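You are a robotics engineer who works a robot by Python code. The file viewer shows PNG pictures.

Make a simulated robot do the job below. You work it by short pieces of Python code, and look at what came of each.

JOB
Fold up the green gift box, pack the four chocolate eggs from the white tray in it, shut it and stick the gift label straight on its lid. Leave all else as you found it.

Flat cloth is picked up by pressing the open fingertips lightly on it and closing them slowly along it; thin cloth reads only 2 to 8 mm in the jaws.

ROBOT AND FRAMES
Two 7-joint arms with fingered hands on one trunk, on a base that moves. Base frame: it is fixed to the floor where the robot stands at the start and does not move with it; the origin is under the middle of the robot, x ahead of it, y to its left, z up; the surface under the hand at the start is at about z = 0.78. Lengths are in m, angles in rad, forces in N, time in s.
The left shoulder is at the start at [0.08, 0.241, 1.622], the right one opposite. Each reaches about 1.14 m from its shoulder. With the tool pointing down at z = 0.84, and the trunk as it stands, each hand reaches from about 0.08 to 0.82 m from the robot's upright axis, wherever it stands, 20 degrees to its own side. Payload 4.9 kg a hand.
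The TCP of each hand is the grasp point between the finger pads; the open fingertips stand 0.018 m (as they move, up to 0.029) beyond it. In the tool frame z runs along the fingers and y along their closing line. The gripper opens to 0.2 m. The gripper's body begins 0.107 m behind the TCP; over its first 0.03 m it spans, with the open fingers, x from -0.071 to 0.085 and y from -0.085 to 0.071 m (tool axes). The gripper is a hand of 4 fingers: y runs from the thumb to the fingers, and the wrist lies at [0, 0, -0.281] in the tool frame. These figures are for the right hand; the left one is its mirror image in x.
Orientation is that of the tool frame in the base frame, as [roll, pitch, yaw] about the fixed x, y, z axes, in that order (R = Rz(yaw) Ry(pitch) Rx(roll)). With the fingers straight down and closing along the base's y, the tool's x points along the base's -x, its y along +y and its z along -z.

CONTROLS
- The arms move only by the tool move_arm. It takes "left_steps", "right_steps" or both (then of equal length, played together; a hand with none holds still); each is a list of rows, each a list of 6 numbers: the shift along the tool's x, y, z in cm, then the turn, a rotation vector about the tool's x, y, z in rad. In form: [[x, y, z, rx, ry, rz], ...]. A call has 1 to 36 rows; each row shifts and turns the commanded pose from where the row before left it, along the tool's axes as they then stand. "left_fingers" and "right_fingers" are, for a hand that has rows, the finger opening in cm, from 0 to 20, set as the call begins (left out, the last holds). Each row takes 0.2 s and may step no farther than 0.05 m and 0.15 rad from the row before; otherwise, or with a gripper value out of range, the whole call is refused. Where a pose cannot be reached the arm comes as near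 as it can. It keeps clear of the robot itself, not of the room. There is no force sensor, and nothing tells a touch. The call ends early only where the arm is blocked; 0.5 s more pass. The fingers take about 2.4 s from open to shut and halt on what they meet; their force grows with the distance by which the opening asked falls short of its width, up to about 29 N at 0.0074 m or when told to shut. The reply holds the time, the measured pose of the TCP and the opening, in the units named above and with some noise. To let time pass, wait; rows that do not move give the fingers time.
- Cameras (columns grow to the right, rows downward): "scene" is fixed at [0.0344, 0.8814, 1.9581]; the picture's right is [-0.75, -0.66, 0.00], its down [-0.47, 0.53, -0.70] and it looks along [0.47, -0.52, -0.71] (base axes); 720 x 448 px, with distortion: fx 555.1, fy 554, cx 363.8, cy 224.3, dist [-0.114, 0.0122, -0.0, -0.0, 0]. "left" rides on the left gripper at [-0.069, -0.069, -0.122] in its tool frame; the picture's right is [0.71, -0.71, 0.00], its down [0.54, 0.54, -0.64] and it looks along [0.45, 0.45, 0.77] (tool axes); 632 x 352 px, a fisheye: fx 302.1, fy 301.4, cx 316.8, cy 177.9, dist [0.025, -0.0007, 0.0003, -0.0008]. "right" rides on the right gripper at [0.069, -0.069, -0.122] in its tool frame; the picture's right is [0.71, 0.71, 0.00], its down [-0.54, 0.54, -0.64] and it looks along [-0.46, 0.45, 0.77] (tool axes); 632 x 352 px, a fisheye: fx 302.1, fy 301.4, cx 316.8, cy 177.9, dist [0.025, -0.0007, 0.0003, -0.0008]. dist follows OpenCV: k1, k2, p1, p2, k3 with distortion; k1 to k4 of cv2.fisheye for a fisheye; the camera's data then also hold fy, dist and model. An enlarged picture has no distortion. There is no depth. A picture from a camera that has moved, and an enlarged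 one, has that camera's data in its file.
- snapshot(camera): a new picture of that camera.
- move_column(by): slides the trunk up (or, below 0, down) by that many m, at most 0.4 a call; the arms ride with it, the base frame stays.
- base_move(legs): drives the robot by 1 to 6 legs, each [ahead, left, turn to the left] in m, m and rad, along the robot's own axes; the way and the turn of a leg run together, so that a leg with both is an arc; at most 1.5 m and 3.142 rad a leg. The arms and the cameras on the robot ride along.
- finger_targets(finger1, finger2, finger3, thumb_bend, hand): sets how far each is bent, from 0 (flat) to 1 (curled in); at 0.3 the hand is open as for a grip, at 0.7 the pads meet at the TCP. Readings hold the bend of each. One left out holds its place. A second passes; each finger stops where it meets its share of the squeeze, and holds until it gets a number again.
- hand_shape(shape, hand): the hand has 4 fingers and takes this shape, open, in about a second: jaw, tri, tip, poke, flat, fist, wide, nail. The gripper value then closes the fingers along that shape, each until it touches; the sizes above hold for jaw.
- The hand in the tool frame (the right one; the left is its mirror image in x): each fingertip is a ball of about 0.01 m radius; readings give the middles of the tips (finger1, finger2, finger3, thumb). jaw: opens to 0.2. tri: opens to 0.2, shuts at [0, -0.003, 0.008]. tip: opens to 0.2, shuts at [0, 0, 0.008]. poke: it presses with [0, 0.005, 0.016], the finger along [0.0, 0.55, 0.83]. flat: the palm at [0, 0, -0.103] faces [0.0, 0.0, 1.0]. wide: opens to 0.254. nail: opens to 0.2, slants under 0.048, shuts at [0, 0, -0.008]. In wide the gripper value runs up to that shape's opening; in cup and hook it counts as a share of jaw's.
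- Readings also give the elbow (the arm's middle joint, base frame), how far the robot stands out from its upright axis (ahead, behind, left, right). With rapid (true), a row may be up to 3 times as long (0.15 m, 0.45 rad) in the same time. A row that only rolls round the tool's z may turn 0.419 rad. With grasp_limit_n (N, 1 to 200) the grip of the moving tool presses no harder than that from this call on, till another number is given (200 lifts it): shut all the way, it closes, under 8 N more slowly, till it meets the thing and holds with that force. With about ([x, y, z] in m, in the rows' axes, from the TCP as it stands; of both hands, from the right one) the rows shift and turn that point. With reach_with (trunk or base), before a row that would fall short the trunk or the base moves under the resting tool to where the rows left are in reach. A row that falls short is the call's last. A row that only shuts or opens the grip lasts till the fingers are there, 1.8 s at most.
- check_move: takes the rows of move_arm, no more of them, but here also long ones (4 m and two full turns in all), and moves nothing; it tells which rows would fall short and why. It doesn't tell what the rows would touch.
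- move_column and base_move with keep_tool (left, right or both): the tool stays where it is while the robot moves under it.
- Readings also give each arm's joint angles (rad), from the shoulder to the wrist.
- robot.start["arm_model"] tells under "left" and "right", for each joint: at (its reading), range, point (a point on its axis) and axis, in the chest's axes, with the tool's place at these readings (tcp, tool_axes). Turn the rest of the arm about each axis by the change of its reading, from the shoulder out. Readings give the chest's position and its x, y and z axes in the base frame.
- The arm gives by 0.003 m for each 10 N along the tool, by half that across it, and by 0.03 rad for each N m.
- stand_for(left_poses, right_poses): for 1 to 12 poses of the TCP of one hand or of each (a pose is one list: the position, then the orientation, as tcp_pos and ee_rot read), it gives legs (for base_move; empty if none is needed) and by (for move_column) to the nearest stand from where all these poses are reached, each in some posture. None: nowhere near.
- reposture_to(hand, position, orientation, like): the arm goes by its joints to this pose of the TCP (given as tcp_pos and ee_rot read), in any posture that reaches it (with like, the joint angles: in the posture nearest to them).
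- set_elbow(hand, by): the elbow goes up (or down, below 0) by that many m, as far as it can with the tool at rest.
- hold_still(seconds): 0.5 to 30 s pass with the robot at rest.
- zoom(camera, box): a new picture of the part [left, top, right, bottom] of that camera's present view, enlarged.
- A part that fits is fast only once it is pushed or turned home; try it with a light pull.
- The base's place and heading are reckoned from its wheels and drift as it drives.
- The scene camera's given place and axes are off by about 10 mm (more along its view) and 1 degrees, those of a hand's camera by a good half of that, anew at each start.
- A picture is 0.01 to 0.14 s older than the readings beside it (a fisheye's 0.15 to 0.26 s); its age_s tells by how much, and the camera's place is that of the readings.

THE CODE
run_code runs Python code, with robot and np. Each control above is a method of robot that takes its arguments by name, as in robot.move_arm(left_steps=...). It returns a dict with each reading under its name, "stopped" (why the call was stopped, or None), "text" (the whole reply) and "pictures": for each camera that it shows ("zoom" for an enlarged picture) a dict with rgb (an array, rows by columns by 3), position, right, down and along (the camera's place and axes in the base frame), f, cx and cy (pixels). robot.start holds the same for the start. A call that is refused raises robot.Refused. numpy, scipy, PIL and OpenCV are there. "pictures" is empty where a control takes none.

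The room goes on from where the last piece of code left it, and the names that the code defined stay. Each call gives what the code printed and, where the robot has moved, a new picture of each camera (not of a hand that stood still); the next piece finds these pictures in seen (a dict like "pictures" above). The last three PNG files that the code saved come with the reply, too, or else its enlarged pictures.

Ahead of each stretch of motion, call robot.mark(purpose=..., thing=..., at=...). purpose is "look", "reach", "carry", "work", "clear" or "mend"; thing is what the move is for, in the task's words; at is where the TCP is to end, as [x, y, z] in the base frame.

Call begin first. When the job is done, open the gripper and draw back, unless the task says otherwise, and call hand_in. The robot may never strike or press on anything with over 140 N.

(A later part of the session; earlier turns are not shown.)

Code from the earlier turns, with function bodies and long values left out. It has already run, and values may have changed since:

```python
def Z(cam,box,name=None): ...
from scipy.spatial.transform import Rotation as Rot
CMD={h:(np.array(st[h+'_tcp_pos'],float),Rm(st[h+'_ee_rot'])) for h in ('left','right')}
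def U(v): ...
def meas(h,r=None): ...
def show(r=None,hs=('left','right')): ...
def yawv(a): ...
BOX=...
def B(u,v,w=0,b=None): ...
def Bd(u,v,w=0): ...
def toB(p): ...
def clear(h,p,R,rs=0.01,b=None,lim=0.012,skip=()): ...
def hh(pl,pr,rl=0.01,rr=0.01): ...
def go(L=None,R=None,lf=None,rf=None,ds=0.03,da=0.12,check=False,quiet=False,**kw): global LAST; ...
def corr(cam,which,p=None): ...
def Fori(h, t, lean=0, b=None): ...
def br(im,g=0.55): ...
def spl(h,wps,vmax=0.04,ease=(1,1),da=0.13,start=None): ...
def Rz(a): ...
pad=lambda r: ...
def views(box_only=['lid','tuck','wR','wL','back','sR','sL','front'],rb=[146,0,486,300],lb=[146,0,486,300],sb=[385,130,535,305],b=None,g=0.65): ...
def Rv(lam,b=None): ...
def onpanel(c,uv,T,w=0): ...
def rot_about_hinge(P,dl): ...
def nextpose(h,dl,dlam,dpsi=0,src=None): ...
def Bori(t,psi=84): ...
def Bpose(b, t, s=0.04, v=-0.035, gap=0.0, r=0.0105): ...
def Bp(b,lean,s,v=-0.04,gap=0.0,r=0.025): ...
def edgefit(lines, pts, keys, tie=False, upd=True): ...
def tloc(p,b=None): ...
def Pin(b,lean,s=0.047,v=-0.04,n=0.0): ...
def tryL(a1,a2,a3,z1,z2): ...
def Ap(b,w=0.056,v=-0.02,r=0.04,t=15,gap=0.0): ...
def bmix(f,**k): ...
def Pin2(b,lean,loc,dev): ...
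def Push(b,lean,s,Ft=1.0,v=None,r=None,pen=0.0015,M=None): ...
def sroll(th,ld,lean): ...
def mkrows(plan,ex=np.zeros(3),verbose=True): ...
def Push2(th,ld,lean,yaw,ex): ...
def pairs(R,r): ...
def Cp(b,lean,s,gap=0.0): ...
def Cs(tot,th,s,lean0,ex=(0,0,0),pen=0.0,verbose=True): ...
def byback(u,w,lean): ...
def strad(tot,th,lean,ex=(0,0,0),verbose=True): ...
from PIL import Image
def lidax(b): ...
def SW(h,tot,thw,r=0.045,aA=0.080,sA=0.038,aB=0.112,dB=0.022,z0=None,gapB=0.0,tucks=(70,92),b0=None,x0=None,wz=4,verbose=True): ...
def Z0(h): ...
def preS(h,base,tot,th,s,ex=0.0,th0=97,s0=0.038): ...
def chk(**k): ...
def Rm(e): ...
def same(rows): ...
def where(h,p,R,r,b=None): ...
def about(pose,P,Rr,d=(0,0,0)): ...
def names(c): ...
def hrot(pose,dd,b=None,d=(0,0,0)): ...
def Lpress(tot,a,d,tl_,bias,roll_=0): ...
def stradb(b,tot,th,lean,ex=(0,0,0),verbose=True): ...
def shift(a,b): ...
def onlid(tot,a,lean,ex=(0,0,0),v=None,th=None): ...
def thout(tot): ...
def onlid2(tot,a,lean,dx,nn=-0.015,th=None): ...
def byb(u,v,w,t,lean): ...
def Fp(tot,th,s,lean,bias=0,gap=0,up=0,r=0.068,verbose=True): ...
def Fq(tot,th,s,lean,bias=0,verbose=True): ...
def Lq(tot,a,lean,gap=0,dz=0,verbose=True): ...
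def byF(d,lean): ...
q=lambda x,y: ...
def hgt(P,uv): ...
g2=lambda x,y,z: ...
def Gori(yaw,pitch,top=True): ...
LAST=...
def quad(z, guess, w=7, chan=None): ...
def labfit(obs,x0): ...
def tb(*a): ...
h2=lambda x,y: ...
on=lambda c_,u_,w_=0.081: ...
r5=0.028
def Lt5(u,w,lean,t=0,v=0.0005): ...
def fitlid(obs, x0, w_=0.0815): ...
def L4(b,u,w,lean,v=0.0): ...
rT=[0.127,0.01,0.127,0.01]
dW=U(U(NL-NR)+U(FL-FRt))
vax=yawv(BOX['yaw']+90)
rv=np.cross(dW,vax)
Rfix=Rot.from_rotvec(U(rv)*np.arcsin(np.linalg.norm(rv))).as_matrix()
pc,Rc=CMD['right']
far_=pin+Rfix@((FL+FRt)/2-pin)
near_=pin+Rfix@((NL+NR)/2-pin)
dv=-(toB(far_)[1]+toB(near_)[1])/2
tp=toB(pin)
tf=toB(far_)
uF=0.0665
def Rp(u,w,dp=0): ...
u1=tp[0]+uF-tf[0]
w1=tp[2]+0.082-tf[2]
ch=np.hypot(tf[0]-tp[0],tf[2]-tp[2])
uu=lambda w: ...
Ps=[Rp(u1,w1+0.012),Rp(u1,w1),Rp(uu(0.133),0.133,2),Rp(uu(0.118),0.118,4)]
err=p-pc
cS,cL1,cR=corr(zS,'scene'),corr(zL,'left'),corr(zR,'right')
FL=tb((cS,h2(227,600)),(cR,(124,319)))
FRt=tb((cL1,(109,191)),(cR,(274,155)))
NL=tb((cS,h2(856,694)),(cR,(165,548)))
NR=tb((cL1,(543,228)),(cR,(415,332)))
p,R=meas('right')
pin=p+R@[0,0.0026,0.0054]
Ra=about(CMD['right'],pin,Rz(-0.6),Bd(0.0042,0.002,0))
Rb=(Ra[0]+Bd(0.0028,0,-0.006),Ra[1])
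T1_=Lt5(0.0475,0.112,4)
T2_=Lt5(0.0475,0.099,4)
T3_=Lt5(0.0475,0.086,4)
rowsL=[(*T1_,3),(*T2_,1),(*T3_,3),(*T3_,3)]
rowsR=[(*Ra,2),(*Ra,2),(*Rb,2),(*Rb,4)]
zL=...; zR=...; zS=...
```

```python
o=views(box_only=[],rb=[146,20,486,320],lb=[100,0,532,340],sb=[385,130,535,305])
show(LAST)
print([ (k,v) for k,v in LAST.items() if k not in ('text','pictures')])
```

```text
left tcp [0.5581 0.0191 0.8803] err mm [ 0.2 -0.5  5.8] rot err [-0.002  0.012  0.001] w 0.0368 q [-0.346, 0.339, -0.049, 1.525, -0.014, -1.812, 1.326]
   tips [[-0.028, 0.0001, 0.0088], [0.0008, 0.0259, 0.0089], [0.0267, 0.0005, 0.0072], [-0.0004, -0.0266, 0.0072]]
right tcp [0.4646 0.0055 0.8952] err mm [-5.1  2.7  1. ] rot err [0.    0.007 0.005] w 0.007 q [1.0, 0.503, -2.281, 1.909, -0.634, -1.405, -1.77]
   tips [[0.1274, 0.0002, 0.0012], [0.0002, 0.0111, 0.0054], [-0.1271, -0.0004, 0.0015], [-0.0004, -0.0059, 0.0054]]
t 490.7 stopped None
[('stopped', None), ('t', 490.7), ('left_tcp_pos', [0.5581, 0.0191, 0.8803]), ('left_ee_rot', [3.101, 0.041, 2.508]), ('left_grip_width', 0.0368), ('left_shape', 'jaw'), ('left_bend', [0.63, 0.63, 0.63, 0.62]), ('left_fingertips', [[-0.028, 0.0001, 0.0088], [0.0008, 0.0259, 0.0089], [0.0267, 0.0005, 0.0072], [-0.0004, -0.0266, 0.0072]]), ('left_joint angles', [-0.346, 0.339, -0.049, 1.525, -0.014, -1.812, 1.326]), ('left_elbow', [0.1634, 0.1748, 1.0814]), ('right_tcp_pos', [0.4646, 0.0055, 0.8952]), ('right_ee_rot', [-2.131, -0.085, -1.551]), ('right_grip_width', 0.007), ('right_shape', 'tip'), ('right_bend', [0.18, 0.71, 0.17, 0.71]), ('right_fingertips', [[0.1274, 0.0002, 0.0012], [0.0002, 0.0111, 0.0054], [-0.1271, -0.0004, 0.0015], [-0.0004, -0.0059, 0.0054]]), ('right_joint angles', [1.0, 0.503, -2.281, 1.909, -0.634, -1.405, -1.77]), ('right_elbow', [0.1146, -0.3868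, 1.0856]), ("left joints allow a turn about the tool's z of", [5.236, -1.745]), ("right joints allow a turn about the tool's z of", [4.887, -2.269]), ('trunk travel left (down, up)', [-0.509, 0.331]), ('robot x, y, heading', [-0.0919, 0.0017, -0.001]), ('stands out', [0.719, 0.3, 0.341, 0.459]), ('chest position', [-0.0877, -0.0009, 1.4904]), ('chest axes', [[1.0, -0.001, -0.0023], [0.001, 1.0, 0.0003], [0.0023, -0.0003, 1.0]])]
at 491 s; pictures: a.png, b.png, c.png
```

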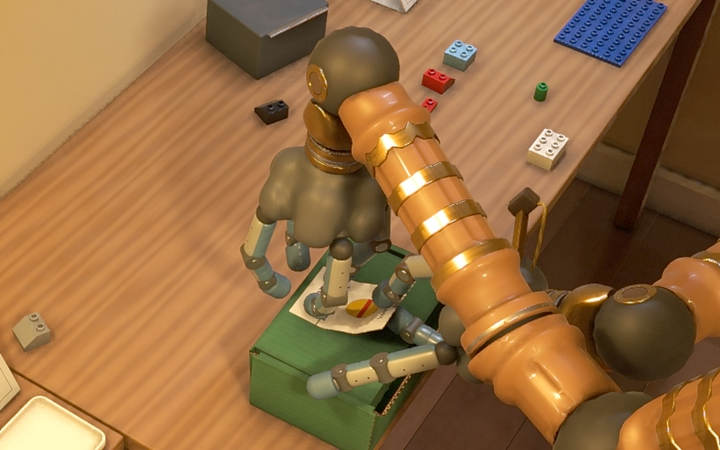

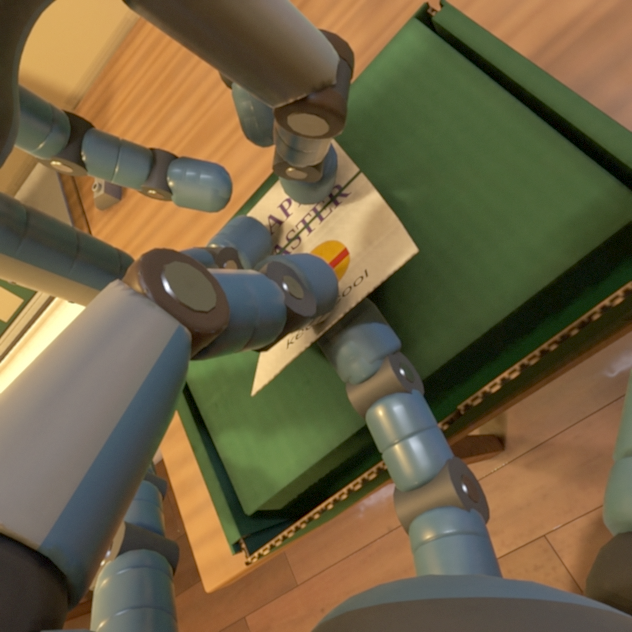

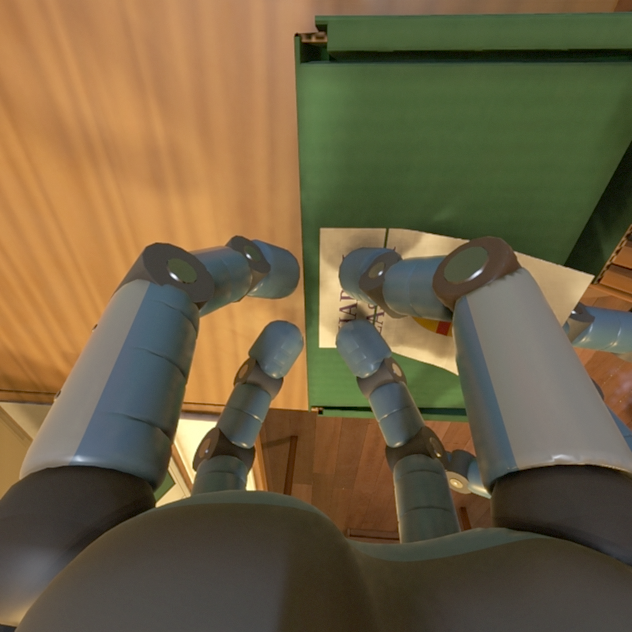

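```python
p0,R0=CMD['right']
robot.mark(purpose='clear',thing='gift label',at=[0.435,-0.26,0.98])
wp=[(p0+Bd(0.003,0,0.005)*k/4,R0,1) for k in range(1,5)]+[(p0+Bd(0.003,0,0.005),R0,1)]*3
r=go(R=wp,rf=2.2,grasp_limit_n=20)
o=views(box_only=[],rb=[146,20,486,320],lb=[200,60,532,340],sb=[385,170,535,305])
```

```text
right tcp [0.4688 0.0052 0.9008] err mm [-3.8  2.   1.6] rot err [0.001 0.011 0.004] w 0.0269 q [0.997, 0.503, -2.267, 1.918, -0.623, -1.407, -1.784]
   tips [[0.1458, 0.0001, -0.0127], [-0.0012, 0.0262, 0.0094], [-0.143, -0.0002, -0.011], [0.0004, -0.0215, 0.0083]]
t 492.6 stopped None
at 493 s; pictures: scene, right, a.png, b.png, c.png
```

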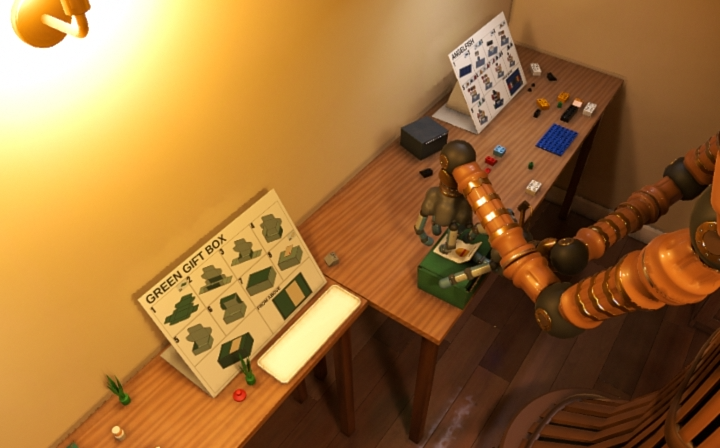

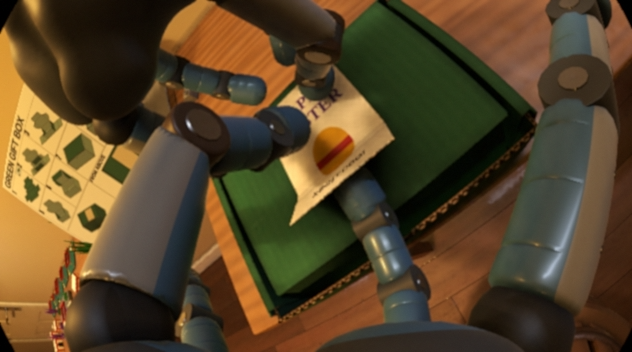

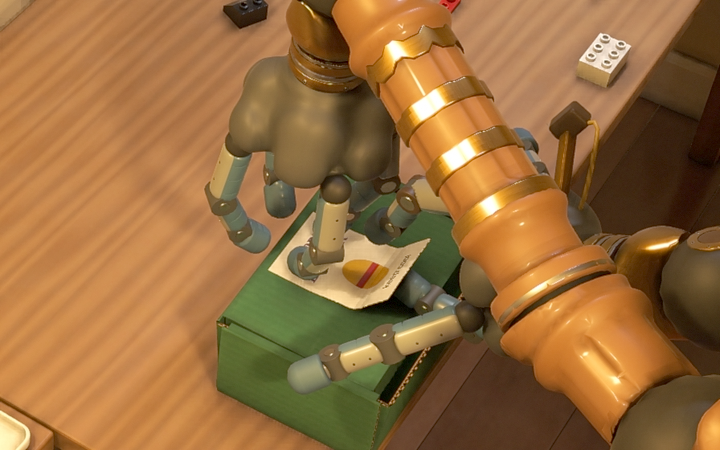

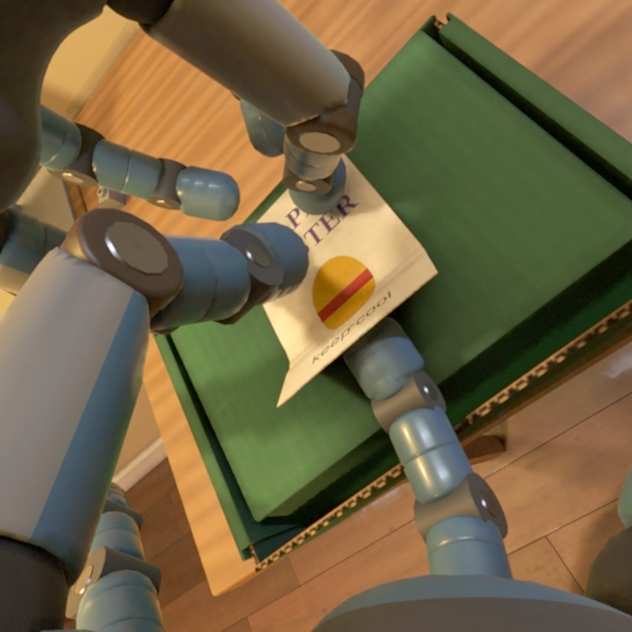

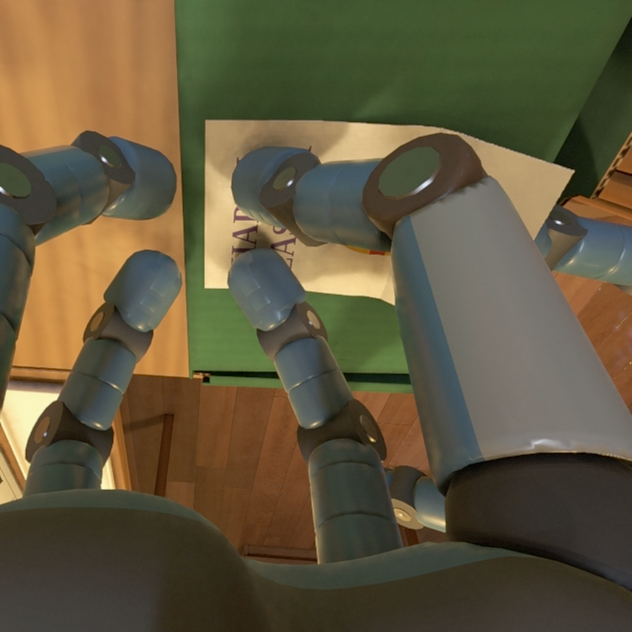

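```python
p_,R_=meas('right')
tips=np.array(LAST['right_fingertips'])
for nm,t in zip(['f1','f2','f3','th'],tips): print(nm,np.round(toB(p_+R_@t),4))
pl,Rl=meas('left')
for nm,t in zip(['f1','f2','f3','th'],np.array(LAST['left_fingertips'])): print('L',nm,np.round(toB(pl+Rl@t),4))
print(np.round([R_[:,2]@Bd(1,0),R_[:,2]@Bd(0,1),R_[2,2]],3))
```

```text
f1 [-0.0536 -0.1423  0.1412]
f2 [-0.0298 -0.0005  0.0951]
f3 [-0.0138  0.1427  0.1163]
th [-0.0052 -0.002   0.136 ]
L f1 [ 0.0872 -0.0199  0.0945]
L f2 [0.0852 0.0187 0.0941]
L f3 [0.0489 0.0192 0.0936]
L th [ 0.0488 -0.0191  0.0938]
[ 0.832 -0.157 -0.533]
at 493 s; pictures: none, as the robot has not moved
```

```python
p0,R0=CMD['right']
tgt=(p0+Bd(-0.016,0,0.003),R0)
print(clear('right',*tgt,rs=0.024)); 
if chk(R=[tgt]):
    r=go(R=spl('right',[tgt],vmax=0.006))
o=views(box_only=[],rb=[146,20,486,320],lb=[200,60,532,340],sb=[385,170,535,305])
```

```text
{'front': (11, 'f2.1')}
1 rows; every row is in reach
right tcp [0.4564 0.0011 0.9022] err mm [-0.4  0.3  0. ] rot err [-0.     0.004  0.005] w 0.0239 q [1.005, 0.52, -2.311, 1.943, -0.637, -1.435, -1.759]
   tips [[0.1458, 0.0001, -0.0127], [0.0, 0.0237, 0.0092], [-0.1462, 0.0, -0.0127], [0.0004, -0.0215, 0.0083]]
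t 493.9 stopped None
at 494 s; pictures: scene, right, a.png, b.png, c.png
```

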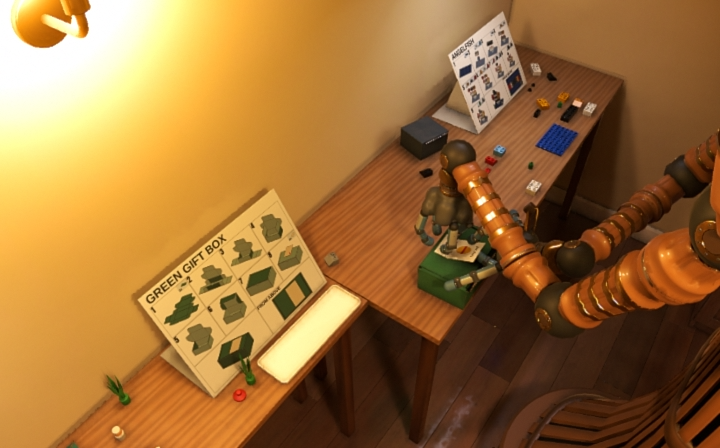

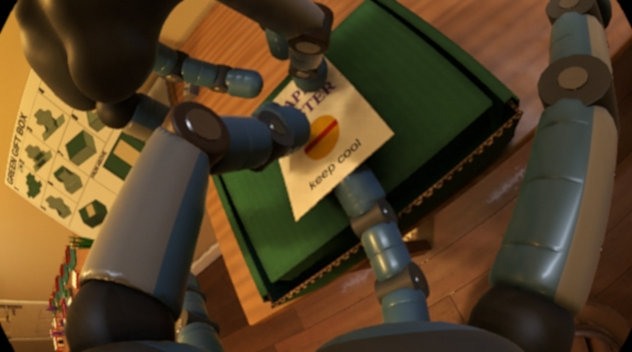

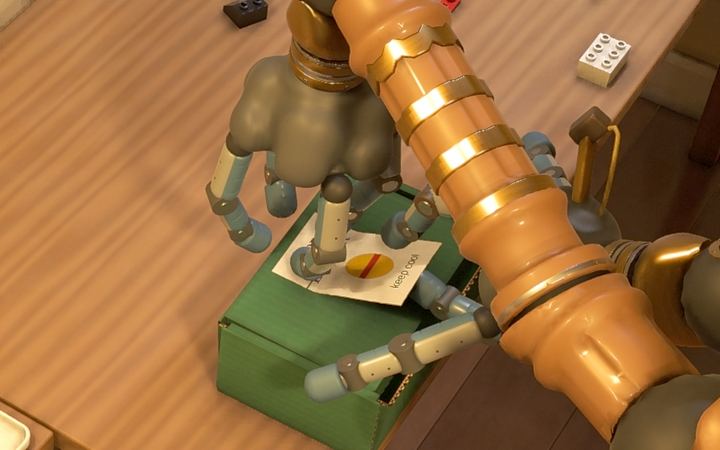

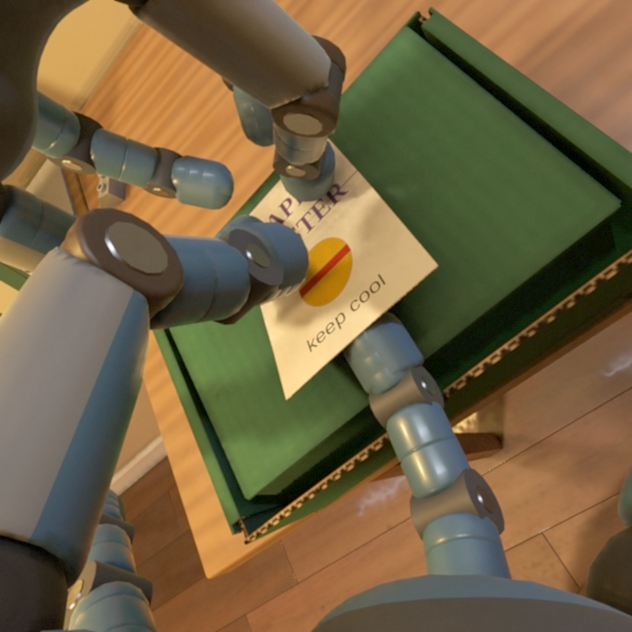

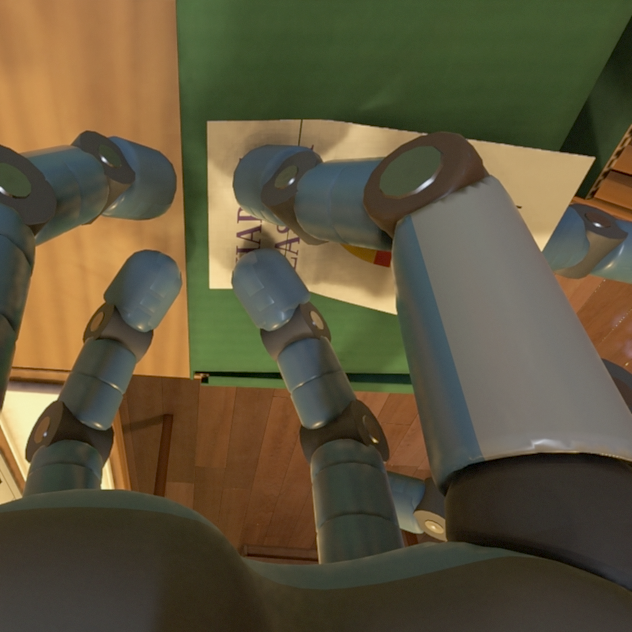

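```python
zr=Z('right',[270,110,420,240]); zs=Z('scene',[430,222,495,280]); zl=Z('left',[300,110,520,300])
from PIL import Image
for z_,nm in ((zr,'a.png'),(zs,'b.png'),(zl,'c.png')):
    Image.fromarray(br(z_['rgb'],0.7)).save(nm); print(z_['rgb'].shape)
```

```text
(632, 632, 3)
(450, 720, 3)
(632, 632, 3)
at 494 s; pictures: a.png, b.png, c.png
```

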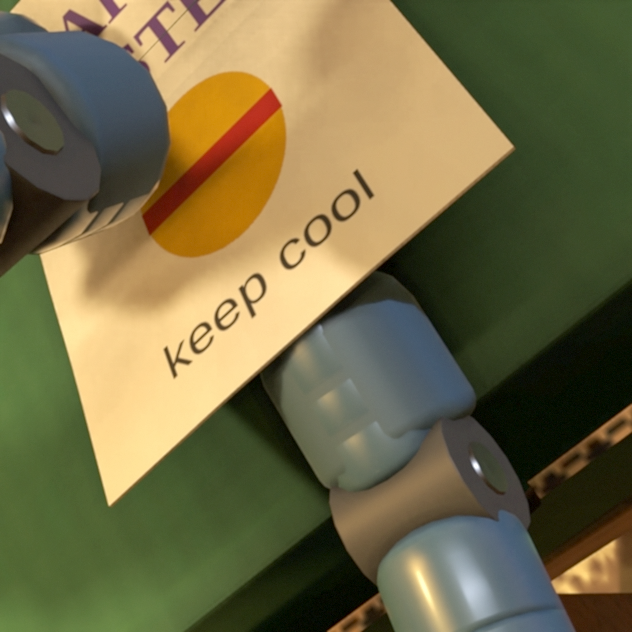

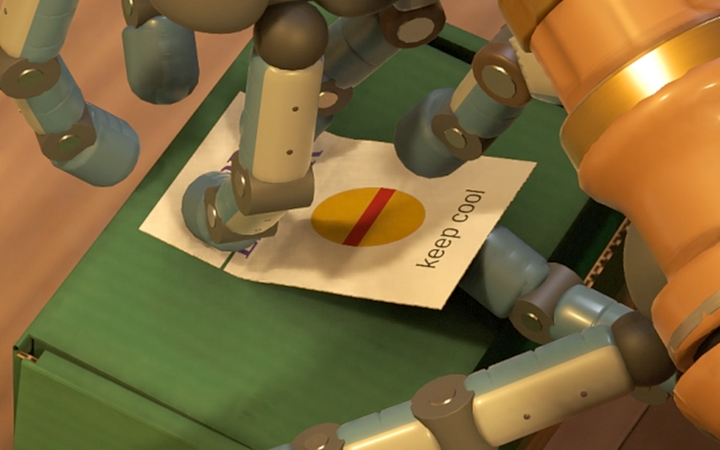

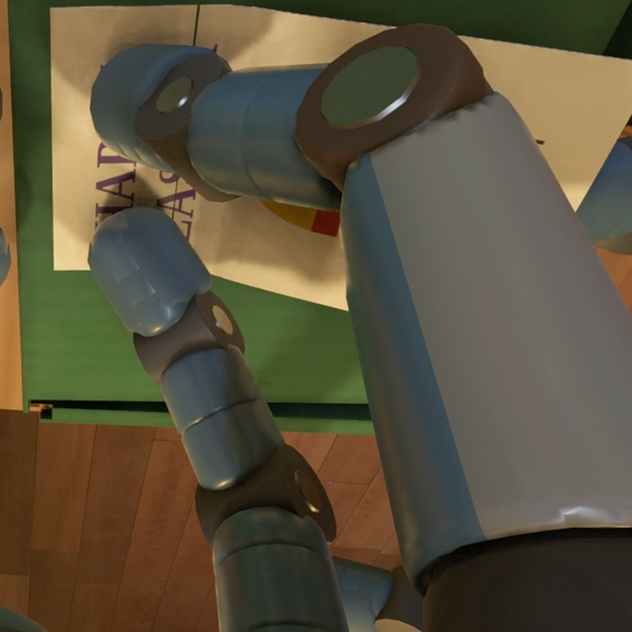

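```python
cr=corr(zr,'right'); cs=corr(zs,'scene'); cl=corr(zl,'left')
A_=tb((cr,(110,505)),(cs,(442,309))); B_=tb((cr,(514,148)),(cs,(537,163)))
print('mid',np.round(toB((A_+B_)/2)*1000,1),'width',np.linalg.norm(A_-B_))
p_,R_=meas('right'); tips=np.array(LAST['right_fingertips'])
print('f2',np.round(toB(p_+R_@tips[1])*1000,1),'th',np.round(toB(p_+R_@tips[3])*1000,1))
print('far corners scene',on(cs,(139,229),0.081),on(cs,(244,91),0.081))
print('far corners left',on(cl,(51,7),0.081),on(cl,(53,270),0.081))
print('joint1 scene',on(cs,(221,268),0.078))
```

```text
[-44.7  36.5 106.5] [0.1, 0.1]
[-43.7 -40.  106.1] [0.2, 0.2]
mid [-44.2  -1.8 106.3] width 0.07644658265743472
f2 [-41.5  -3.9  98.8] th [-18.2  -4.1 137.5]
far corners scene [63.4, 38.3, 81.0] [63.1, -38.8, 81.0]
far corners left [65.6, -41.9, 81.0] [65.1, 33.9, 81.0]
joint1 scene [32.9, 36.2, 78.0]
at 494 s; pictures: none, as the robot has not moved
```

```python
p0,R0=CMD['right']; f2=np.array([0,0.0237,0.0092]); Pb=p0+R0@f2
vax=Bd(0,1,0)
def peel(ang,du,dw): return about((p0,R0),Pb,Rot.from_rotvec(np.deg2rad(ang)*vax).as_matrix(),Bd(du,0,dw))
pl=meas('left')
for ang,du,dw in [(0,0,0),(10,-0.004,0),(20,-0.008,0),(25,-0.010,0),(30,-0.012,0),(40,-0.016,0)]:
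    t_=peel(ang,du,dw); z_=t_[1][:,2]
    print(ang,'pitch',round(np.rad2deg(np.arcsin(-z_[2])),1),hh(pl,t_,rl=0.028,rr=0.023),clear('right',*t_,rs=0.023))
chk(R=[peel(10,-0.004,0),peel(20,-0.008,0),peel(30,-0.012,0)])
```

```text
0 pitch 31.6 (30, 'f4.0', 'f4.2') {'front': (12, 'f2.1')}
10 pitch 41.4 (28, 'f4.1', 'f4.2') {}
20 pitch 51.1 (26, 'lobe', 'f4.0') {}
25 pitch 55.9 (22, 'lobe', 'f4.0') {}
30 pitch 60.6 (18, 'lobe', 'f4.0') {}
40 pitch 69.8 (7, 'lobe', 'f4.0') {}
6 rows; right hand would fall short: row 6 (row 6: the arm would meet the other arm; short by 0.001 m and 0.087 rad; the last pose is in reach with the trunk moved by 0.1 m; with reach_with the robot looks for a place from which the rows are in reach)
right fingertips at the last pose, as now bent (base frame): [[0.459, -0.141, 0.93], [0.437, -0.003, 0.878], [0.436, 0.147, 0.888], [0.476, 0.004, 0.9]]
at 494 s; pictures: scene
```

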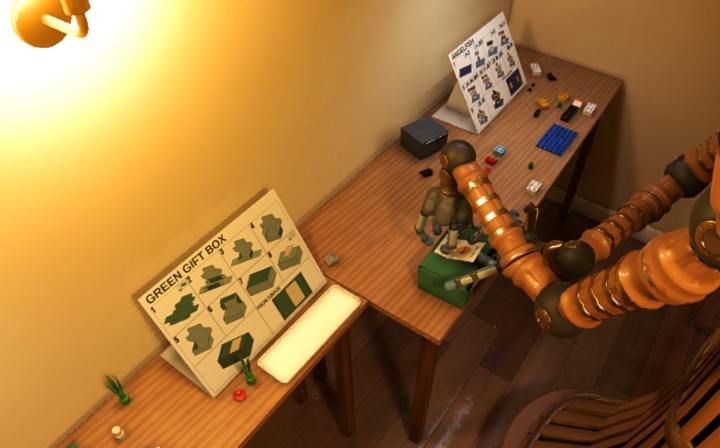

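```python
wps=[peel(20*k/5,-0.010*k/5,-0.001*k/5)+(1,) for k in range(1,6)]
if chk(R=wps):
    r=go(R=wps)
    show(r,('left',))
o=views(box_only=[],rb=[146,20,486,320],lb=[200,60,532,340],sb=[410,200,515,290])
```

```text
5 rows; every row is in reach
right tcp [ 0.4517 -0.0001  0.8988] err mm [-3.4 -0.6  0.8] rot err [0.    0.008 0.007] w 0.0226 q [0.979, 0.422, -2.059, 1.993, -0.267, -1.562, -2.112]
   tips [[0.1458, 0.0001, -0.0127], [0.0009, 0.02, 0.0085], [-0.1462, 0.0, -0.0127], [0.0004, -0.0215, 0.0083]]
t 495.4 stopped None
left tcp [0.5562 0.0179 0.8815] err mm [-1.7 -1.7  7. ] rot err [-0.006  0.013  0.003] w 0.0347 q [-0.347, 0.34, -0.049, 1.524, -0.01, -1.813, 1.328]
   tips [[-0.028, 0.0001, 0.0088], [0.0008, 0.0259, 0.0089], [0.0286, -0.0005, 0.009], [0.0001, -0.0286, 0.0089]]
t 495.4 stopped None
at 495 s; pictures: scene, right, a.png, b.png, c.png
```

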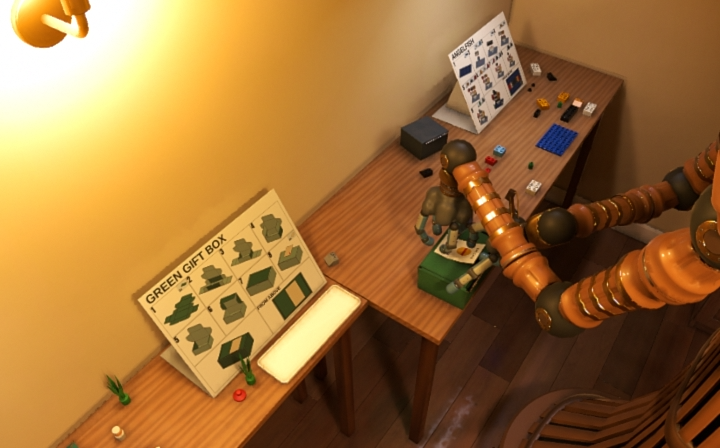

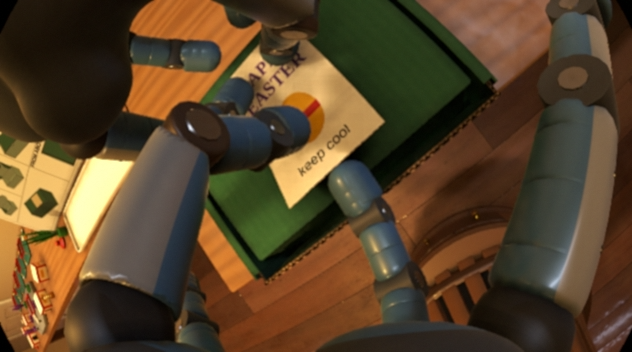

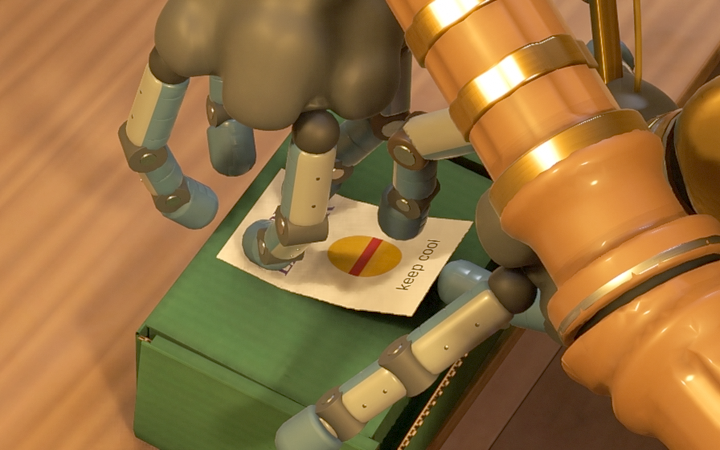

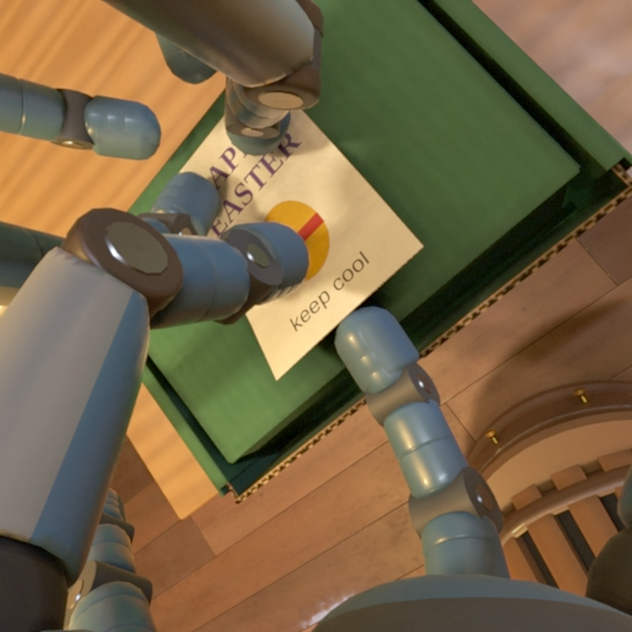

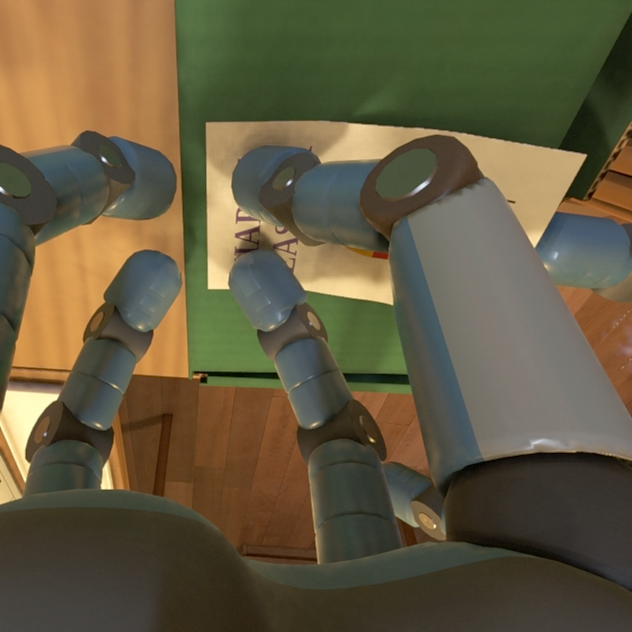

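```python
zr=Z('right',[270,110,420,240]); zs=Z('scene',[430,222,495,280]); zl=Z('left',[440,120,560,260])
for z_,nm in ((zr,'a.png'),(zs,'b.png'),(zl,'c.png')):
    Image.fromarray(br(z_['rgb'],0.7)).save(nm)
p_,R_=meas('right'); tips=np.array(LAST['right_fingertips'])
print('f2',np.round(toB(p_+R_@tips[1])*1000,1),'th',np.round(toB(p_+R_@tips[3])*1000,1))
```

```text
f2 [-52.2  -5.2 101.6] th [-19.3  -4.5 127. ]
at 495 s; pictures: a.png, b.png, c.png
```

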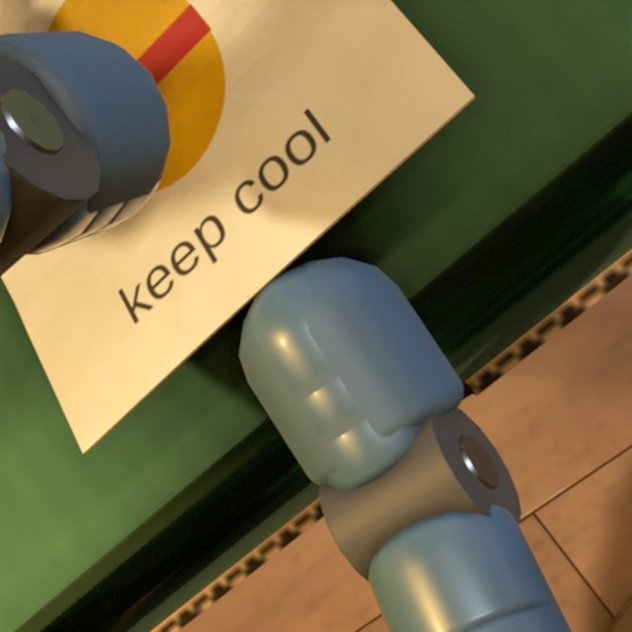

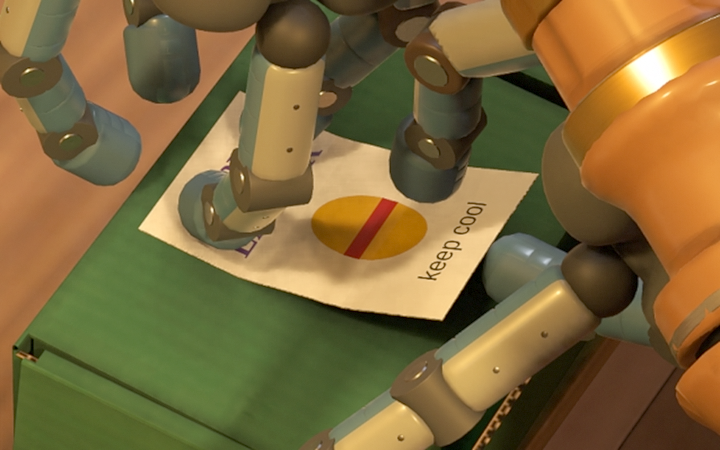

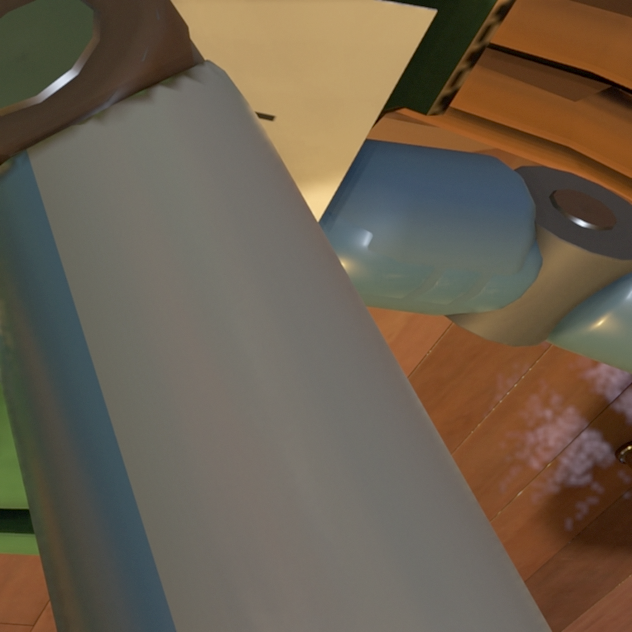

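```python
cr=corr(zr,'right'); cs=corr(zs,'scene')
A_=tb((cr,(84,453)),(cs,(443,320))); B_=tb((cr,(475,97)),(cs,(539,174)))
print('mid',np.round(toB((A_+B_)/2)*1000,1),'dist to ball',np.linalg.norm((toB((A_+B_)/2)-toB(p_+R_@tips[1]))[[0,2]]))
print('far corners scene',on(cs,(139,229),0.081),on(cs,(244,91),0.081))
p0,R0=CMD['right']
t1=(p0+Bd(-0.012,0,0.001),R0)
print(clear('right',*t1,rs=0.022)); chk(R=[t1])
```

```text
[-45.9  36.5 101.8] [0.1, 0.1]
[-45.2 -39.8 101.9] [0.0, 0.0]
mid [-45.6  -1.6 101.8] dist to ball 0.00662095611271517
far corners scene [63.4, 38.3, 81.0] [63.1, -38.8, 81.0]
{}
1 rows; every row is in reach
at 495 s; pictures: scene
```

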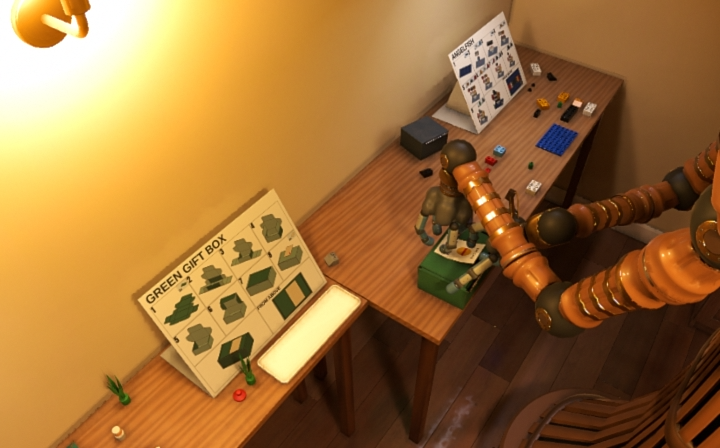

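```python
r=go(R=spl('right',[t1],vmax=0.006))
o=views(box_only=[],rb=[146,20,486,320],lb=[200,60,532,340],sb=[410,200,515,290])
```

```text
right tcp [0.4396 0.0004 0.8995] err mm [-3.6  1.7  0.5] rot err [-0.001  0.005  0.003] w 0.0225 q [0.993, 0.438, -2.1, 2.016, -0.272, -1.58, -2.084]
   tips [[0.1458, 0.0001, -0.0127], [0.0009, 0.02, 0.0085], [-0.1462, 0.0, -0.0127], [0.0004, -0.0215, 0.0083]]
t 496.6 stopped None
at 497 s; pictures: scene, right, a.png, b.png, c.png
```

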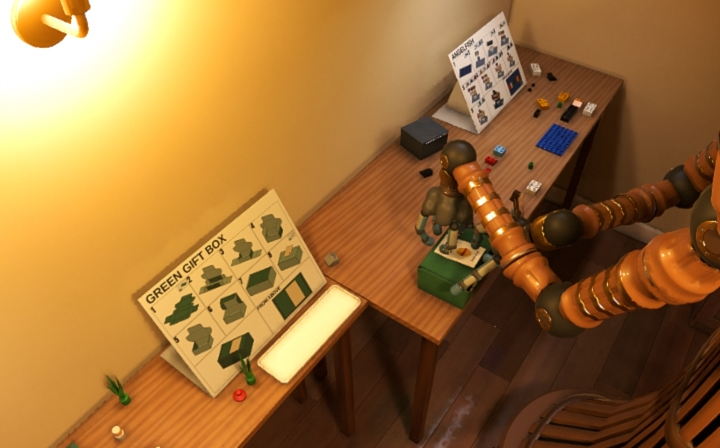

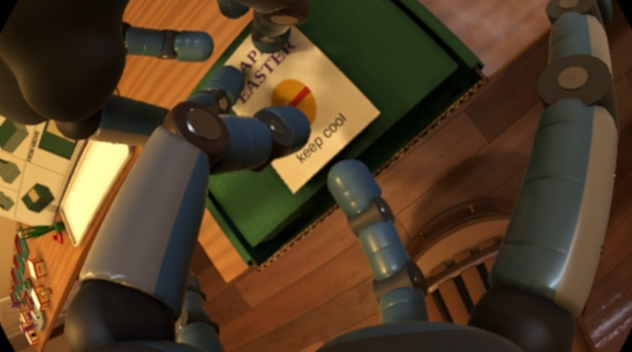

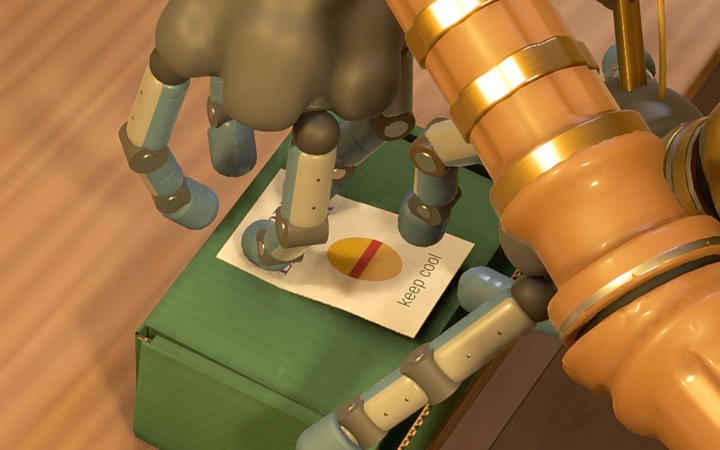

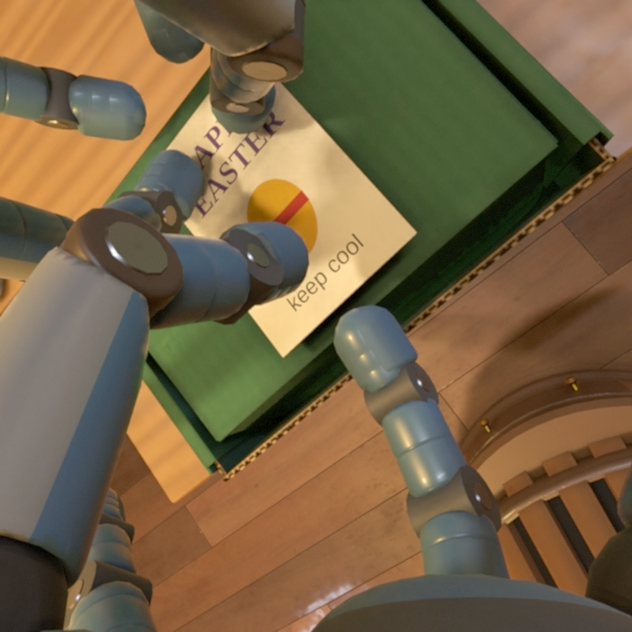

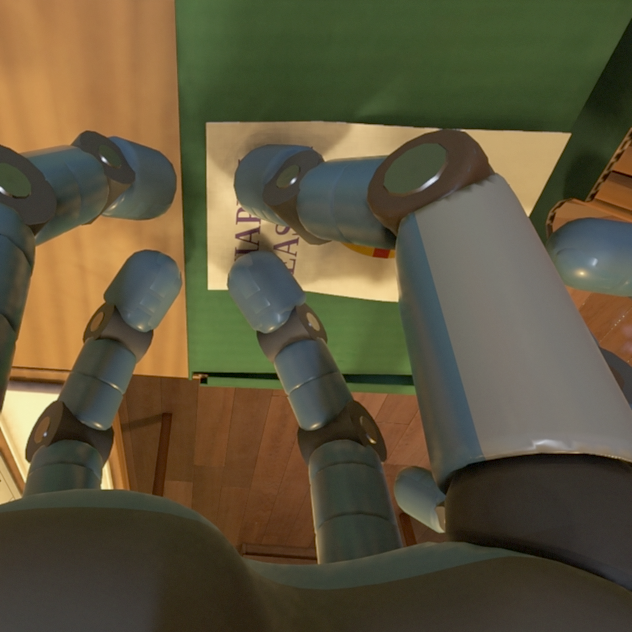

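```python
print(robot.start['left_tcp_pos'],robot.start['left_ee_rot'],robot.start['right_tcp_pos'],robot.start['right_ee_rot'])
print(robot.start['arm_model']['right'] if False else [j['range'] for j in robot.start['arm_model']['right']['joints']] if 'joints' in robot.start['arm_model']['right'] else robot.start['arm_model']['right'])
print(np.round(Rot.from_matrix(CMD['right'][1]@Gori(BOX['yaw'],51.5).T).as_rotvec(),3))
def Rp(u,w,pitch,v=-0.001,zt=0.0085):
    R_=Gori(BOX['yaw'],pitch); return (B(u,v,w)-R_@np.array([0,0,zt])+np.array([0.003,-0.002,0]),R_)
pl0,Rl0=CMD['left']
Lw=[(pl0+np.array([0.002,0.002,0.035]),Rl0),(pl0+np.array([0.0,0.09,0.075]),Fori('left',8,6)),(np.array([0.50,0.27,0.98]),Fori('left',15,15)),(np.array([0.42,0.43,0.99]),Fori('left',20,25))]
Lp=spl('left',Lw,vmax=0.04)
Rw=[Rp(-0.035,0.122,68),Rp(-0.014,0.112,85.5)]
Rq=spl('right',Rw,vmax=0.02,da=0.12)
Rq=[CMD['right']+(1,)]*5+Rq
print(len(Lp),len(Rq))
for i in range(max(len(Lp),len(Rq))):
    a_=Lp[min(i,len(Lp)-1)]; b_=Rq[min(i,len(Rq)-1)]
    print(i,np.round(a_[0],3),np.round(toB(b_[0]),3),hh(a_,b_,rl=0.028,rr=[0.145,0.021,0.145,0.021]),clear('right',b_[0],b_[1],rs=0.021))
chk(L=Lp,R=Rq)
```

```text
[0.5859, 0.045, 1.0488] [3.14, -0.001, -3.142] [0.5728, -0.4102, 1.0314] [3.139, -0.002, 3.141]
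{'at': [0.16895, 0.18466, 0.18832, 1.7949, -0.03648, -1.97397, -1.93924], 'range': [[-1.8675, 1.8675], [-1.15192, 2.16421], [-2.56563, 2.56563], [0.03491, 2.56563], [-2.86234, 2.86234], [-2.00713, 2.00713], [-3.00197, 3.00197]], 'point': [[0.074, -0.2391, 0.111], [0.0743, -0.2393, 0.0007], [0.0991, -0.2435, -0.1311], [0.1949, -0.2679, -0.431], [0.3239, -0.3161, -0.4164], [0.5641, -0.409, -0.3048], [0.5645, -0.4091, -0.3748]], 'axis': [[0.0035, -0.001, -1.0], [-0.1682, -0.9858, 0.0004], [0.1845, -0.0319, -0.9823], [-0.3465, -0.9374, -0.0346], [0.8557, -0.331, 0.3977], [-0.3603, -0.9328, -0.0011], [0.0059, -0.0011, -1.0]], 'slides': [False, False, False, False, False, False, False], 'tcp': [0.5657, -0.4093, -0.5855], 'tool_axes': [[-1.0, 0.0002, -0.0059], [0.0002, 1.0, -0.0011], [0.0059, -0.0011, -1.0]]}
[-0.127 -0.01  -0.1  ]
14 12
0 [0.559 0.02  0.895] [-0.05  -0.003  0.121] (42, 'f3.0', 'f4.0') {}
1 [0.56  0.03  0.921] [-0.05  -0.003  0.121] (42, 'f4.0', 'f4.1') {}
2 [0.559 0.067 0.938] [-0.05  -0.003  0.121] (40, 'f4.0', 'f4.0') {}
3 [0.558 0.109 0.949] [-0.05  -0.003  0.121] (63, 'f4.0', 'f4.0') {}
4 [0.553 0.143 0.958] [-0.05  -0.003  0.121] (88, 'f4.0', 'f4.0') {}
5 [0.541 0.178 0.966] [-0.048 -0.003  0.123] (94, 'f4.1', 'f3.1') {}
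6 [0.526 0.213 0.973] [-0.044 -0.003  0.128] (89, 'f4.1', 'f3.1') {}
7 [0.51  0.247 0.978] [-0.039 -0.003  0.13 ] (95, 'f4.1', 'f3.2') {}
8 [0.495 0.282 0.981] [-0.033 -0.003  0.13 ] (112, 'f4.2', 'f3.2') {}
9 [0.48  0.315 0.984] [-0.025 -0.004  0.127] (137, 'f4.2', 'f3.2') {}
10 [0.464 0.349 0.987] [-0.016 -0.003  0.123] (168, 'f4.2', 'f3.2') {}
11 [0.446 0.382 0.989] [-0.012 -0.003  0.12 ] (202, 'f4.2', 'f3.2') {}
12 [0.428 0.415 0.99 ] [-0.012 -0.003  0.12 ] (236, 'f4.2', 'f3.2') {}
13 [0.42 0.43 0.99] [-0.012 -0.003  0.12 ] (251, 'f4.2', 'f3.2') {}
14 rows; every row is in reach
at 497 s; pictures: scene
```

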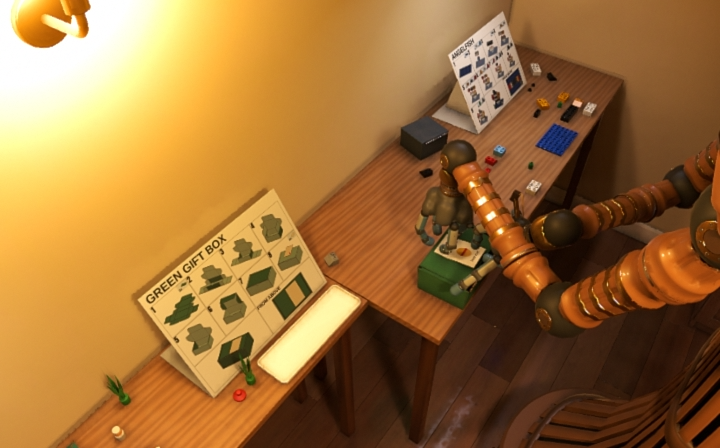

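```python
tp=Rp(-0.0115,0.0845,85.5)
robot.mark(purpose='reach',thing='gift label',at=[float(x) for x in np.round(Rw[-1][0],3)])
r=go(L=Lp,R=Rq)
o=views(box_only=[],rb=[146,20,486,320],lb=[100,0,532,340],sb=[400,190,525,305])
```

```text
left tcp [0.4212 0.4294 0.9889] err mm [ 1.2 -0.6 -1.1] rot err [-0.001  0.001  0.   ] w 0.037 q [0.264, -0.017, 0.45, 2.154, 0.567, -1.902, 0.4]
   tips [[-0.0273, 0.0, 0.0079], [0.0002, 0.0279, 0.0084], [0.0291, -0.0003, 0.0083], [-0.0003, -0.0272, 0.0081]]
right tcp [0.4769 0.0058 0.8994] err mm [-3.9  2.   0.4] rot err [-0.01   0.006  0.003] w 0.0225 q [0.508, 0.483, -1.321, 1.766, 0.431, -1.812, -2.379]
   tips [[0.1458, 0.0001, -0.0127], [0.0009, 0.02, 0.0085], [-0.1462, 0.0, -0.0127], [0.0004, -0.0215, 0.0083]]
t 500.6 stopped None
at 501 s; pictures: scene, right, left, a.png, b.png, c.png
```

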